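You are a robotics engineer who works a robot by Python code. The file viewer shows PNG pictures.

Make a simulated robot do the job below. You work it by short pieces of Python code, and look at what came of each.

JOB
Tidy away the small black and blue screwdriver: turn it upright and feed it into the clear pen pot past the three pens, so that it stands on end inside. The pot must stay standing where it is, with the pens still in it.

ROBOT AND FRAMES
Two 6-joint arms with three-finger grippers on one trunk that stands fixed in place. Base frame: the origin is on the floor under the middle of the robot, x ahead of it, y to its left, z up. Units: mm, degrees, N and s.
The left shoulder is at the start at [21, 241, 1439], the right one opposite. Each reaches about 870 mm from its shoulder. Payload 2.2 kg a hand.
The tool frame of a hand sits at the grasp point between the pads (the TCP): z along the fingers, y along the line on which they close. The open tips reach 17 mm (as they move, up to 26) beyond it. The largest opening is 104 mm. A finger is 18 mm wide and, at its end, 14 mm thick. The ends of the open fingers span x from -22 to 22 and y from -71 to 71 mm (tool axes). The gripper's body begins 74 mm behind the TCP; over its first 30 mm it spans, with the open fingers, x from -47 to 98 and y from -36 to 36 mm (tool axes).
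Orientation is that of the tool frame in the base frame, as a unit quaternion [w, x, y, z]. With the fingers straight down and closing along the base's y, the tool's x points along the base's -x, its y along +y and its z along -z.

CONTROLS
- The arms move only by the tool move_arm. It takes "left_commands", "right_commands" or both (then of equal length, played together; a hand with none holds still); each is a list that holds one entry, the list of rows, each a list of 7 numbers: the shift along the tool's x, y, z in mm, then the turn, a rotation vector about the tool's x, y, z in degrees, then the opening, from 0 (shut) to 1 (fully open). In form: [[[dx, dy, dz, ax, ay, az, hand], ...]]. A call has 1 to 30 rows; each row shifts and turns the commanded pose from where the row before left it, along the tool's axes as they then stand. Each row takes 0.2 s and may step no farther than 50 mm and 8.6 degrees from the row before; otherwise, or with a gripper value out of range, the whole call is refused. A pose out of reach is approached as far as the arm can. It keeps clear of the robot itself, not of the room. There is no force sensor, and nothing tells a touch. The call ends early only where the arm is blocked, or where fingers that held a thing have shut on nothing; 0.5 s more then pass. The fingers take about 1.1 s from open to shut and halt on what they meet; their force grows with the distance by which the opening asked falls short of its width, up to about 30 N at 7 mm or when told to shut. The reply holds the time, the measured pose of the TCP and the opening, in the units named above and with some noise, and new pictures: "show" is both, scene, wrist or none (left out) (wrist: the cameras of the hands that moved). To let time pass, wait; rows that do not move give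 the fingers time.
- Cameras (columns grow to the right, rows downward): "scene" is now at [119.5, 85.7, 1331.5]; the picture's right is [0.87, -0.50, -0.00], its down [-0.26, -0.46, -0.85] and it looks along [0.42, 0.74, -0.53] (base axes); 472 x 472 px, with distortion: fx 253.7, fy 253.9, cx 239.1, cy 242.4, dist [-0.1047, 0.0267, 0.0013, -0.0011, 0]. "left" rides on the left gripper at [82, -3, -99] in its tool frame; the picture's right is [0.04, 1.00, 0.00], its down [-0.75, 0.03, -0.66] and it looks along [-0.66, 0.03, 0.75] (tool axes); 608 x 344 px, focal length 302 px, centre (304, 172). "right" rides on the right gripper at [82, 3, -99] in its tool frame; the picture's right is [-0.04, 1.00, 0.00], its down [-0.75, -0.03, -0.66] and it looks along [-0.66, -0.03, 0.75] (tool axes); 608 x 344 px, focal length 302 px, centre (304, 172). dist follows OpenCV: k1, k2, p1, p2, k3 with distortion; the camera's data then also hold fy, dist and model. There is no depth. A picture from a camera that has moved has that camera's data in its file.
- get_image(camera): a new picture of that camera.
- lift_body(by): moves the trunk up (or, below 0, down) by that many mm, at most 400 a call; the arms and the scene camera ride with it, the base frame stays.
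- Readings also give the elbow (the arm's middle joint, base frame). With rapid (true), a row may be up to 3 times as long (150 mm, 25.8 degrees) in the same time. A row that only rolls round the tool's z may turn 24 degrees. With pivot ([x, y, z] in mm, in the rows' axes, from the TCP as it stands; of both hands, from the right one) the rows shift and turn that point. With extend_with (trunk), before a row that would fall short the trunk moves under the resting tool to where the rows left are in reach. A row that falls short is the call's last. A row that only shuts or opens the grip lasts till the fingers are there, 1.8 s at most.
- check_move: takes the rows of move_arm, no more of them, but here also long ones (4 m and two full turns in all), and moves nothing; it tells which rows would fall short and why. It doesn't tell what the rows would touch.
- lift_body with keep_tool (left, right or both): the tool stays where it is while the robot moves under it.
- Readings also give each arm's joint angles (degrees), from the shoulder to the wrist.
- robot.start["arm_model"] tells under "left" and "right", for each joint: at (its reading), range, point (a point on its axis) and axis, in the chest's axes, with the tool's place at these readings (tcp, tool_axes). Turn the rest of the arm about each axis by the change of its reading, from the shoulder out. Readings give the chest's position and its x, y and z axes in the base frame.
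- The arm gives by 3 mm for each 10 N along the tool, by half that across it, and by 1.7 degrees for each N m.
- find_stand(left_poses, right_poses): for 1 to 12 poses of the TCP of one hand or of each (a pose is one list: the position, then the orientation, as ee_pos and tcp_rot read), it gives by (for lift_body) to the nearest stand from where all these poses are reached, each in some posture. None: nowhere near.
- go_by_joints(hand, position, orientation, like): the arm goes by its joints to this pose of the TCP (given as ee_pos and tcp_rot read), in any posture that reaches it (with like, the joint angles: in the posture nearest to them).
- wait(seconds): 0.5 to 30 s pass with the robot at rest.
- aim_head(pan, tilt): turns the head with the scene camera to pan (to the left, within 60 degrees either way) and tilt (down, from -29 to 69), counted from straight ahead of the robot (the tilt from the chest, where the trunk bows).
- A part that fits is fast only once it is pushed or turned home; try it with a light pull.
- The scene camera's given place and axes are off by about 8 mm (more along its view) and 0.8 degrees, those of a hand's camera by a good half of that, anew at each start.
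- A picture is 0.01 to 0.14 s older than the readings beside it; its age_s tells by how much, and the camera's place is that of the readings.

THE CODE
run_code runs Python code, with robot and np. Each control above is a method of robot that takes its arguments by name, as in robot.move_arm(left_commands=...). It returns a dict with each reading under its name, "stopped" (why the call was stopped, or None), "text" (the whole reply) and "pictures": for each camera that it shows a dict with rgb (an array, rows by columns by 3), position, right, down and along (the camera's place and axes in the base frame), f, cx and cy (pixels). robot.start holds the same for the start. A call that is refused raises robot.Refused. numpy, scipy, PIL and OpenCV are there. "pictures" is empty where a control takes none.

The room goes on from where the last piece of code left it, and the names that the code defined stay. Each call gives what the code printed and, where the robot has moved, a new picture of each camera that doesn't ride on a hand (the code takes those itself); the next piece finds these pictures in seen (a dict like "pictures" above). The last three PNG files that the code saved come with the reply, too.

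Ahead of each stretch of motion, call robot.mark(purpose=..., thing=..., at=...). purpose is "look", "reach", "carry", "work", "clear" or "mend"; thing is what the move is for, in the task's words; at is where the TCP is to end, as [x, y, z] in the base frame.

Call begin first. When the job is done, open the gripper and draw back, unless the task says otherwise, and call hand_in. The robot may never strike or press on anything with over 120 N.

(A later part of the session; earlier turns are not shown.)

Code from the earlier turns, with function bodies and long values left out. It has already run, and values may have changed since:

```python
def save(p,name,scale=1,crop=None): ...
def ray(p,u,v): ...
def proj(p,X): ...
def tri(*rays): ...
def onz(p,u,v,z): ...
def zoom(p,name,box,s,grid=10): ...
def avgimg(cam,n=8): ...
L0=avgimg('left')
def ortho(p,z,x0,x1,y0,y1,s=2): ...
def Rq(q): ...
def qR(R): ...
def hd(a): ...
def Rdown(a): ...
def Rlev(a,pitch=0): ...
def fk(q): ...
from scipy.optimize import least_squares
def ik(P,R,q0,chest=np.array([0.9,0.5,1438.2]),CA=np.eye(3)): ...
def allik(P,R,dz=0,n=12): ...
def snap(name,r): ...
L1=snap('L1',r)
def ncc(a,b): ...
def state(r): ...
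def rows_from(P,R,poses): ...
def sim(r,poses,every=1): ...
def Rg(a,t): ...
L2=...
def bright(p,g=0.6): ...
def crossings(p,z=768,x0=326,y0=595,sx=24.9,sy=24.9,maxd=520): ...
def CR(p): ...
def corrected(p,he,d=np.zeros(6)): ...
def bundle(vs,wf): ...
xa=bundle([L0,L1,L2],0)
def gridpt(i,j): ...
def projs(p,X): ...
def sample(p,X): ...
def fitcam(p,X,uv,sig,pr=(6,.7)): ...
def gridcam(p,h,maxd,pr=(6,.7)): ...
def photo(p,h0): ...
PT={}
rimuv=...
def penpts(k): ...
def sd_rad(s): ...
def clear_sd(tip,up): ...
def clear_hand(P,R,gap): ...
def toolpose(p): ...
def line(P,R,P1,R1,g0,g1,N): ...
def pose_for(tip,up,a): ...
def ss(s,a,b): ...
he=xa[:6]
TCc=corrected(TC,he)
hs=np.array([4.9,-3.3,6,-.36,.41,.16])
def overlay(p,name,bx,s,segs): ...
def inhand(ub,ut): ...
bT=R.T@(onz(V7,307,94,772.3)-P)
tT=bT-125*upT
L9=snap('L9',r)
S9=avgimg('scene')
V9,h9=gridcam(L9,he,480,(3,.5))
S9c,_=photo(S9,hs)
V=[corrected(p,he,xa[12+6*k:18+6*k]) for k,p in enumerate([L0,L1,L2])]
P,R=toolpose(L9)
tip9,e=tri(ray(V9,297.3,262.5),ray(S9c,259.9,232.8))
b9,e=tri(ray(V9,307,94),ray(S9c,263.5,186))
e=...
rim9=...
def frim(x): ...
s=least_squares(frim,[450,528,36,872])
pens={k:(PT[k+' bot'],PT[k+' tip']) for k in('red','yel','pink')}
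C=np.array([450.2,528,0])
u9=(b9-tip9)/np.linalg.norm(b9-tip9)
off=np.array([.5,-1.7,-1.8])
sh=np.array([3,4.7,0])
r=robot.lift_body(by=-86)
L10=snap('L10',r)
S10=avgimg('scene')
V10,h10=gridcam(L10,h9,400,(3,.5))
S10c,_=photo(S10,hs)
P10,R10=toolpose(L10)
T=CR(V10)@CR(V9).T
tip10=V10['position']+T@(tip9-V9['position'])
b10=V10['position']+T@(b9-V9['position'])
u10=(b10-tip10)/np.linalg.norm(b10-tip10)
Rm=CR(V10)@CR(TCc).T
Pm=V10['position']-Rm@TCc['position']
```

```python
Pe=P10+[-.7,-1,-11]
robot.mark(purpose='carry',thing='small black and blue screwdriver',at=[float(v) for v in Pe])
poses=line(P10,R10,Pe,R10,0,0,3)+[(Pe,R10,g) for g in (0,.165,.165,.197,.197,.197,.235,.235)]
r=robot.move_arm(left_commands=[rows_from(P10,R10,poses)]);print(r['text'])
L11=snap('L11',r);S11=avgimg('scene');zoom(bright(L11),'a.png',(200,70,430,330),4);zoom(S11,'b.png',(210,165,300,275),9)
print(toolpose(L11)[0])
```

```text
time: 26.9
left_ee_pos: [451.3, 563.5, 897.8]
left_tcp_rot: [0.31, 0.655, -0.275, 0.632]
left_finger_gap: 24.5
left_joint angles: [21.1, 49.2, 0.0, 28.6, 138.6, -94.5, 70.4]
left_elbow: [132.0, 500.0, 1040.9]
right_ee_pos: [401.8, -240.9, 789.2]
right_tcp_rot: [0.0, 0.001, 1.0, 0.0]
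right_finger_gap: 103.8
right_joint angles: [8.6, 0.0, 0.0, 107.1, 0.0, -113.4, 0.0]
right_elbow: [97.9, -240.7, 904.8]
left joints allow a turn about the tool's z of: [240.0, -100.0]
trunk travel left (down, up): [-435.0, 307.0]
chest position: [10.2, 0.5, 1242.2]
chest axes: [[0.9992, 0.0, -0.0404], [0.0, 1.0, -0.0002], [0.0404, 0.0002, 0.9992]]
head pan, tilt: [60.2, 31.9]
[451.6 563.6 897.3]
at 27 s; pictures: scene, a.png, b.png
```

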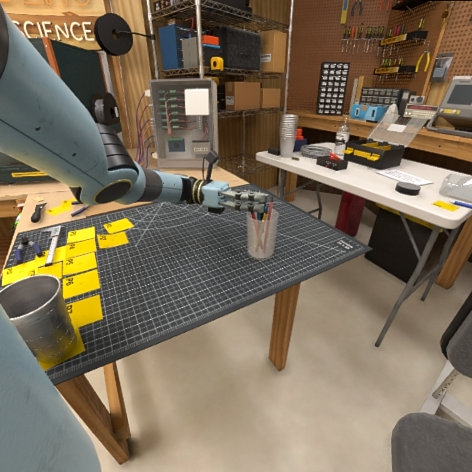

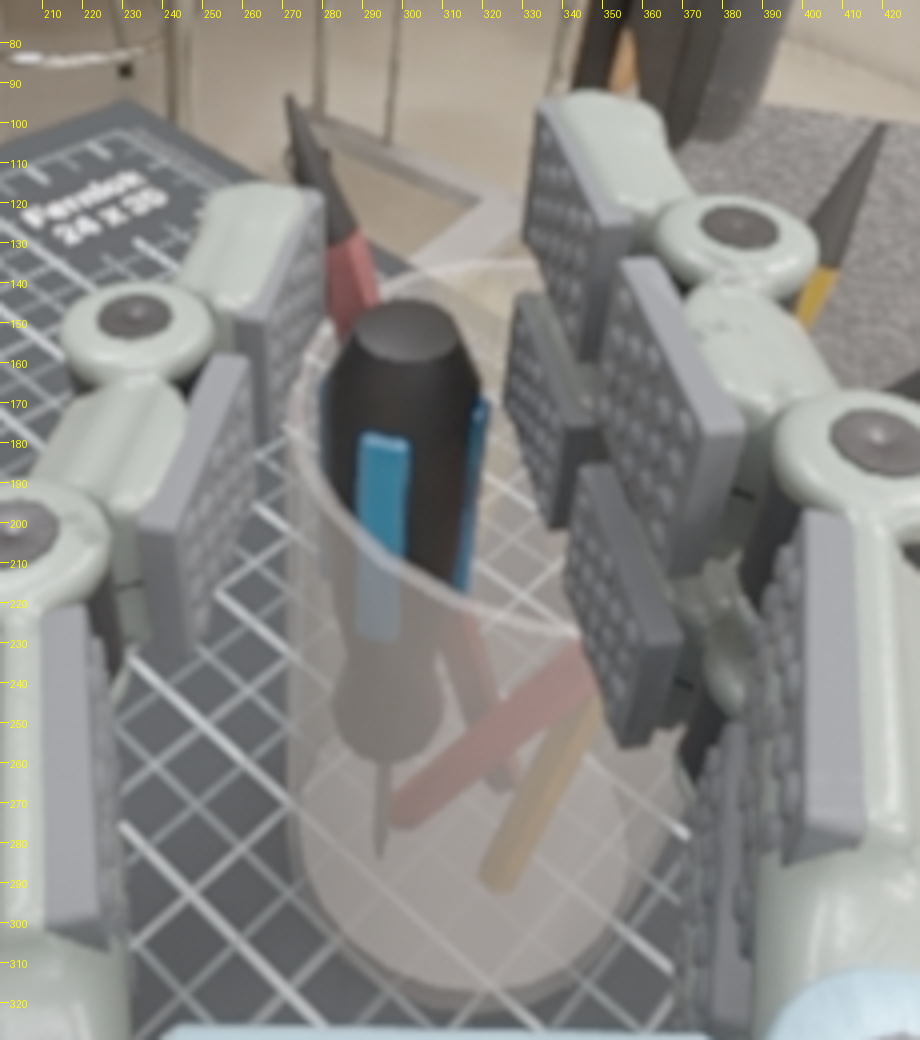

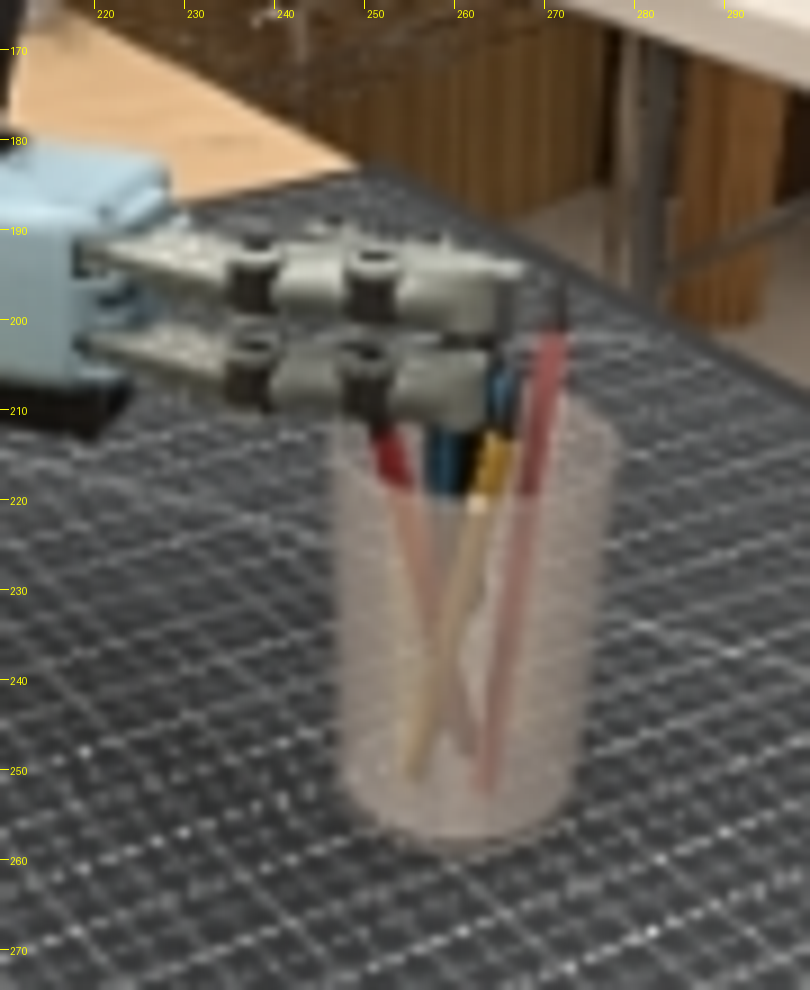

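```python
P,R=toolpose(L11);N=12;poses=[]
for i in range(1,N+1):
    s=i/N;eb=ss(s,.35,1)
    poses.append((P+[0,0,80*ss(s,-.08,.85)]+eb*np.array([-12,50,0]),R,.235+.765*np.clip((s-.5)/.5,0,1)))
sim(r,poses)
rows=rows_from(P,R,poses);c=robot.check_move(left_commands=[rows])['text'];print(c)
if 'would fall short' not in c:
    robot.mark(purpose='clear',thing='small black and blue screwdriver',at=[float(v) for v in poses[-1][0]])
    r=robot.move_arm(left_commands=[rows]);print(r['text'][:220],r['stopped'])
    L12=snap('L12',r);S12=avgimg('scene');save(bright(L12,.8),'l.png',2);zoom(bright(L12),'a.png',(270,150,430,330),6);zoom(S12,'b.png',(200,150,300,275),8)
```

```text
0 [451.6 563.6 903.9] [ 20.  50.  31. 140. -94.  72.] 0.0
1 [451.6 563.6 911.2] [ 18.  51.  34. 142. -92.  73.] 0.0
2 [451.6 563.6 920.4] [ 16.  52.  38. 144. -90.  74.] 0.0
3 [451.6 563.6 930.7] [ 14.  53.  41. 146. -88.  75.] 0.0
4 [451.3 565.1 941.4] [ 12.  55.  44. 148. -87.  76.] 0.0
5 [450.  570.4 951.9] [ 11.  56.  45. 149. -87.  77.] 0.0
6 [448.1 578.3 961.4] [ 12.  57.  44. 149. -88.  78.] 0.0
7 [445.9 587.7 969.2] [ 13.  58.  42. 149. -89.  78.] 0.0
8 [443.6 597.1 974.8] [ 15.  58.  39. 148. -92.  79.] 0.0
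9 [441.6 605.5 977.3] [ 18.  58.  36. 146. -94.  79.] 0.0
10 [440.2 611.4 977.3] [ 21.  58.  32. 144. -96.  78.] 0.0
11 [439.6 613.6 977.3] [ 22.  58.  31. 143. -97.  78.] 0.0
every row is in reach
time: 29.7
left_ee_pos: [438.7, 614.0, 975.7]
left_tcp_rot: [0.309, 0.655, -0.275, 0.632]
left_finger_gap: 103.5
left_joint angles: [20.2, 58.1, 0.0, 32.2, 144.4, -96.5, 78.0]
left_elbow: [114.4, 531.2, 1081.4]
right_ee_ None
at 30 s; pictures: scene, l.png, a.png, b.png
```

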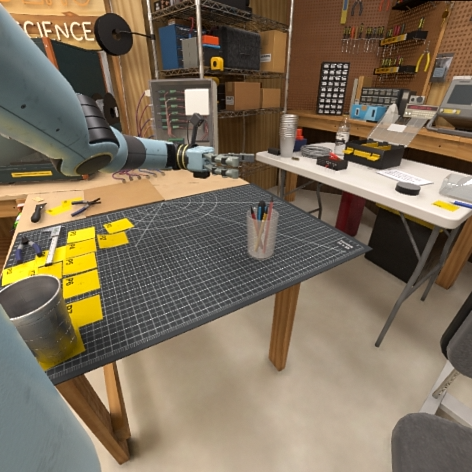

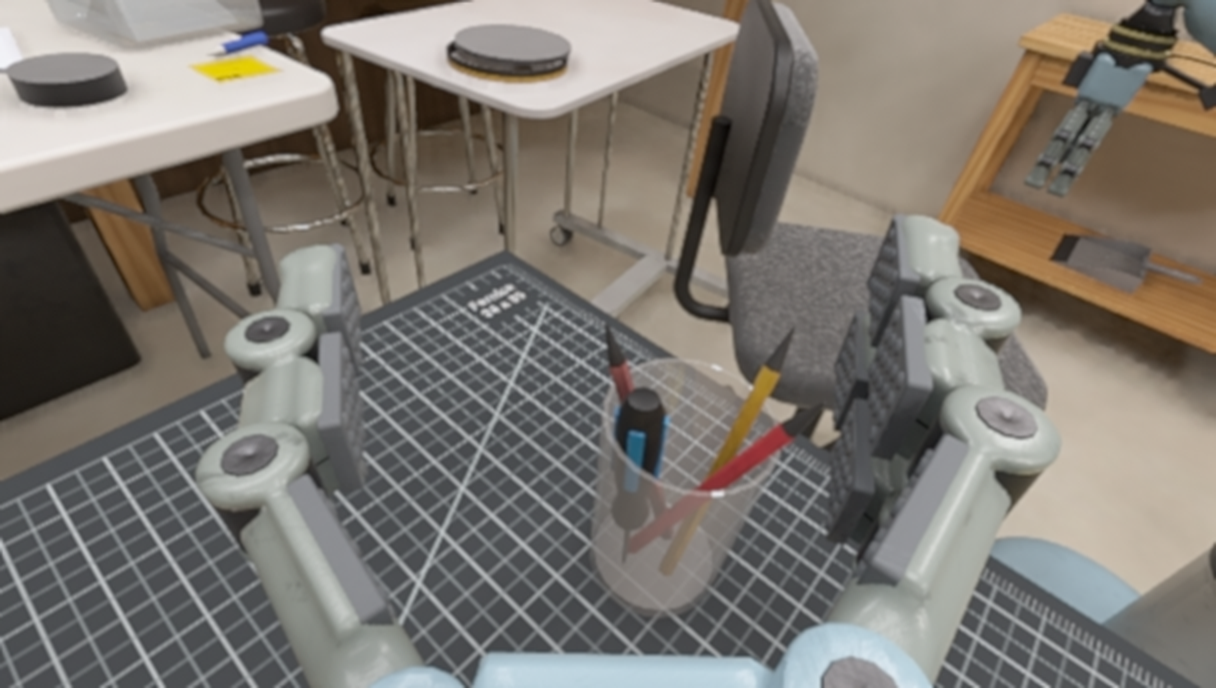

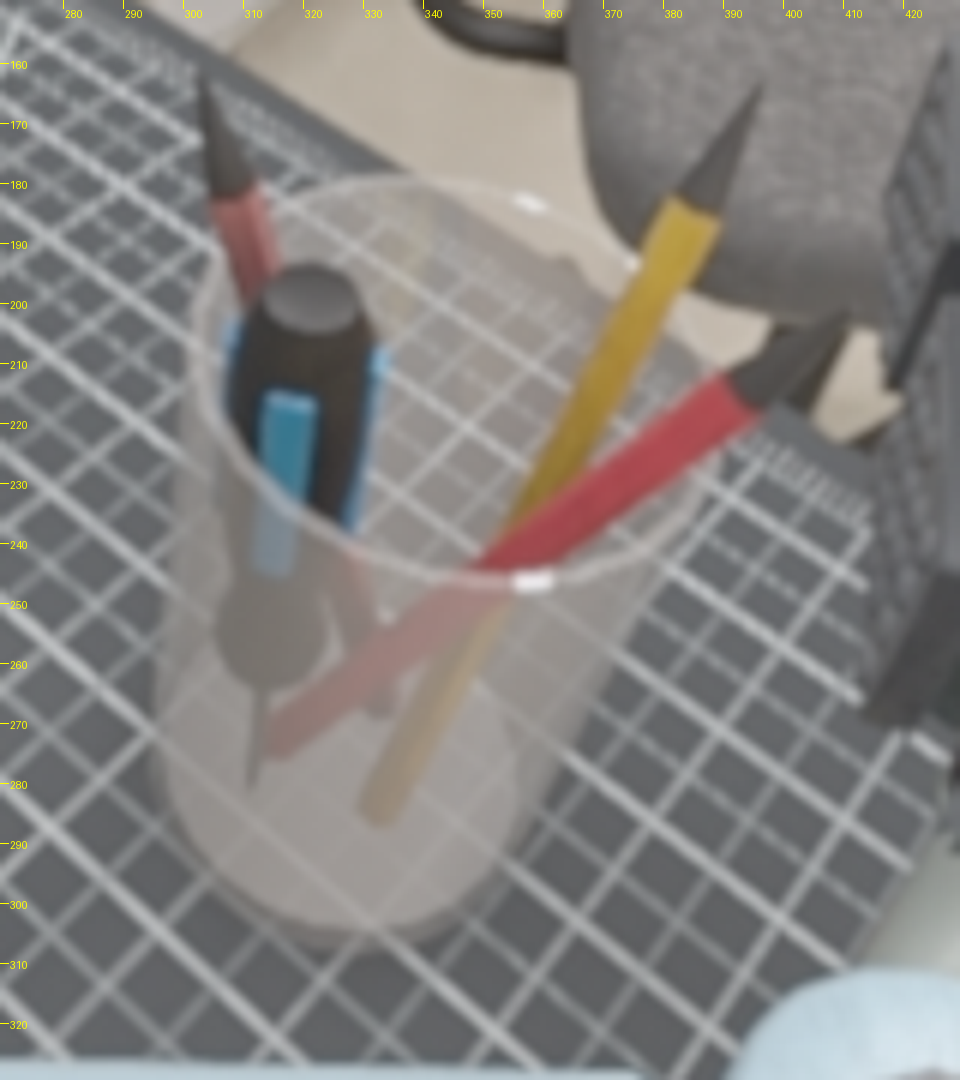

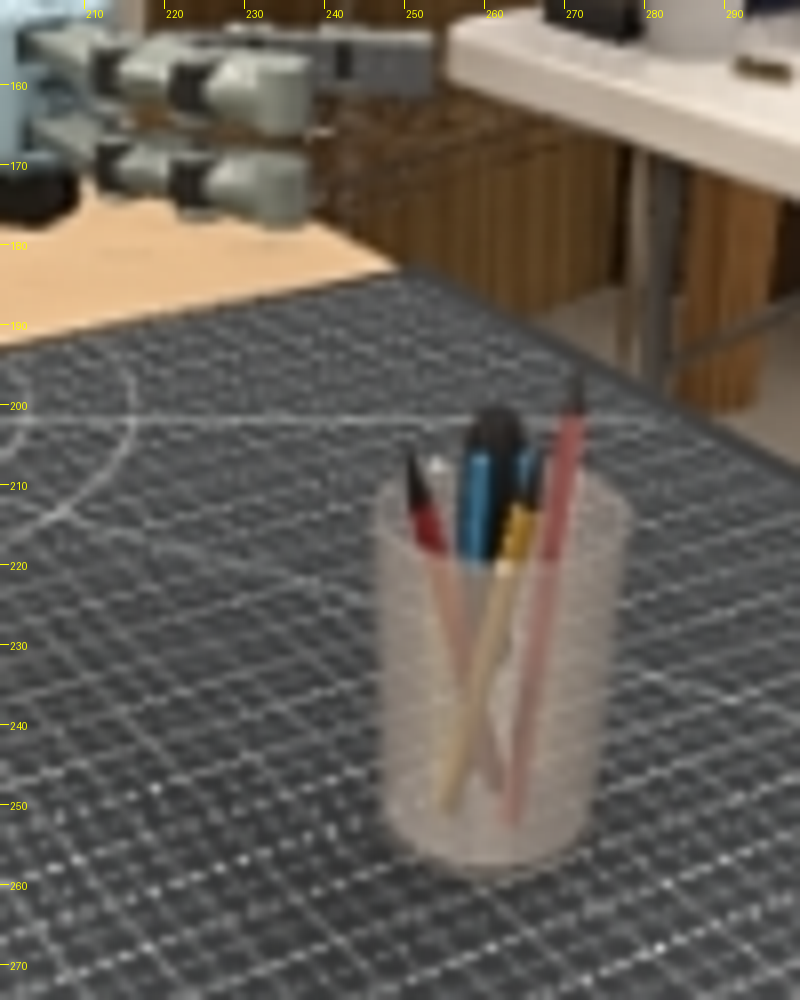

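```python
V12,_=gridcam(L12,h10,450,(3,.5));S12c,_=photo(S12,hs)
b12,e=tri(ray(V12,321,199),ray(S12c,261.5,201));t12=onz(V12,311,281.5,765)
print(b12,e,t12,'len',np.linalg.norm(b12-t12),'lean',np.degrees(np.arccos((b12-t12)[2]/np.linalg.norm(b12-t12))))
rp=np.array([onz(V12,*a,872) for a in [(302,205),(320,182),(340,179),(357.5,183),(374,193),(386,230),(358,246),(335,241.5),(315,229)]])
print('rim',least_squares(lambda x:np.hypot(rp[:,0]-x[0],rp[:,1]-x[1])-x[2],[450,528,36]).x)
print('red tip',tri(ray(V12,411,202.5),ray(S12c,250.6,205))[0],PT['red tip'])
```

```text
45 [-1.2 -0.1  1.3  0.   0.3 -0.2] 0.08
6196 -15.1 -15.1 [ 4.65 -3.02  5.69 -0.34  0.43  0.16]
[462.6 551.2 892.4] [0.2, 0.2] [457.6 545.3 765. ] len 127.59123836207463 lean 3.51251302395347
rim [450.9 527.8  36.4]
red tip [408.4 516.9 906.6] [409.8 539.7 908. ]
at 30 s; pictures: none, as the robot has not moved
```

Request:
hand_in()

```text
Handed in.
```

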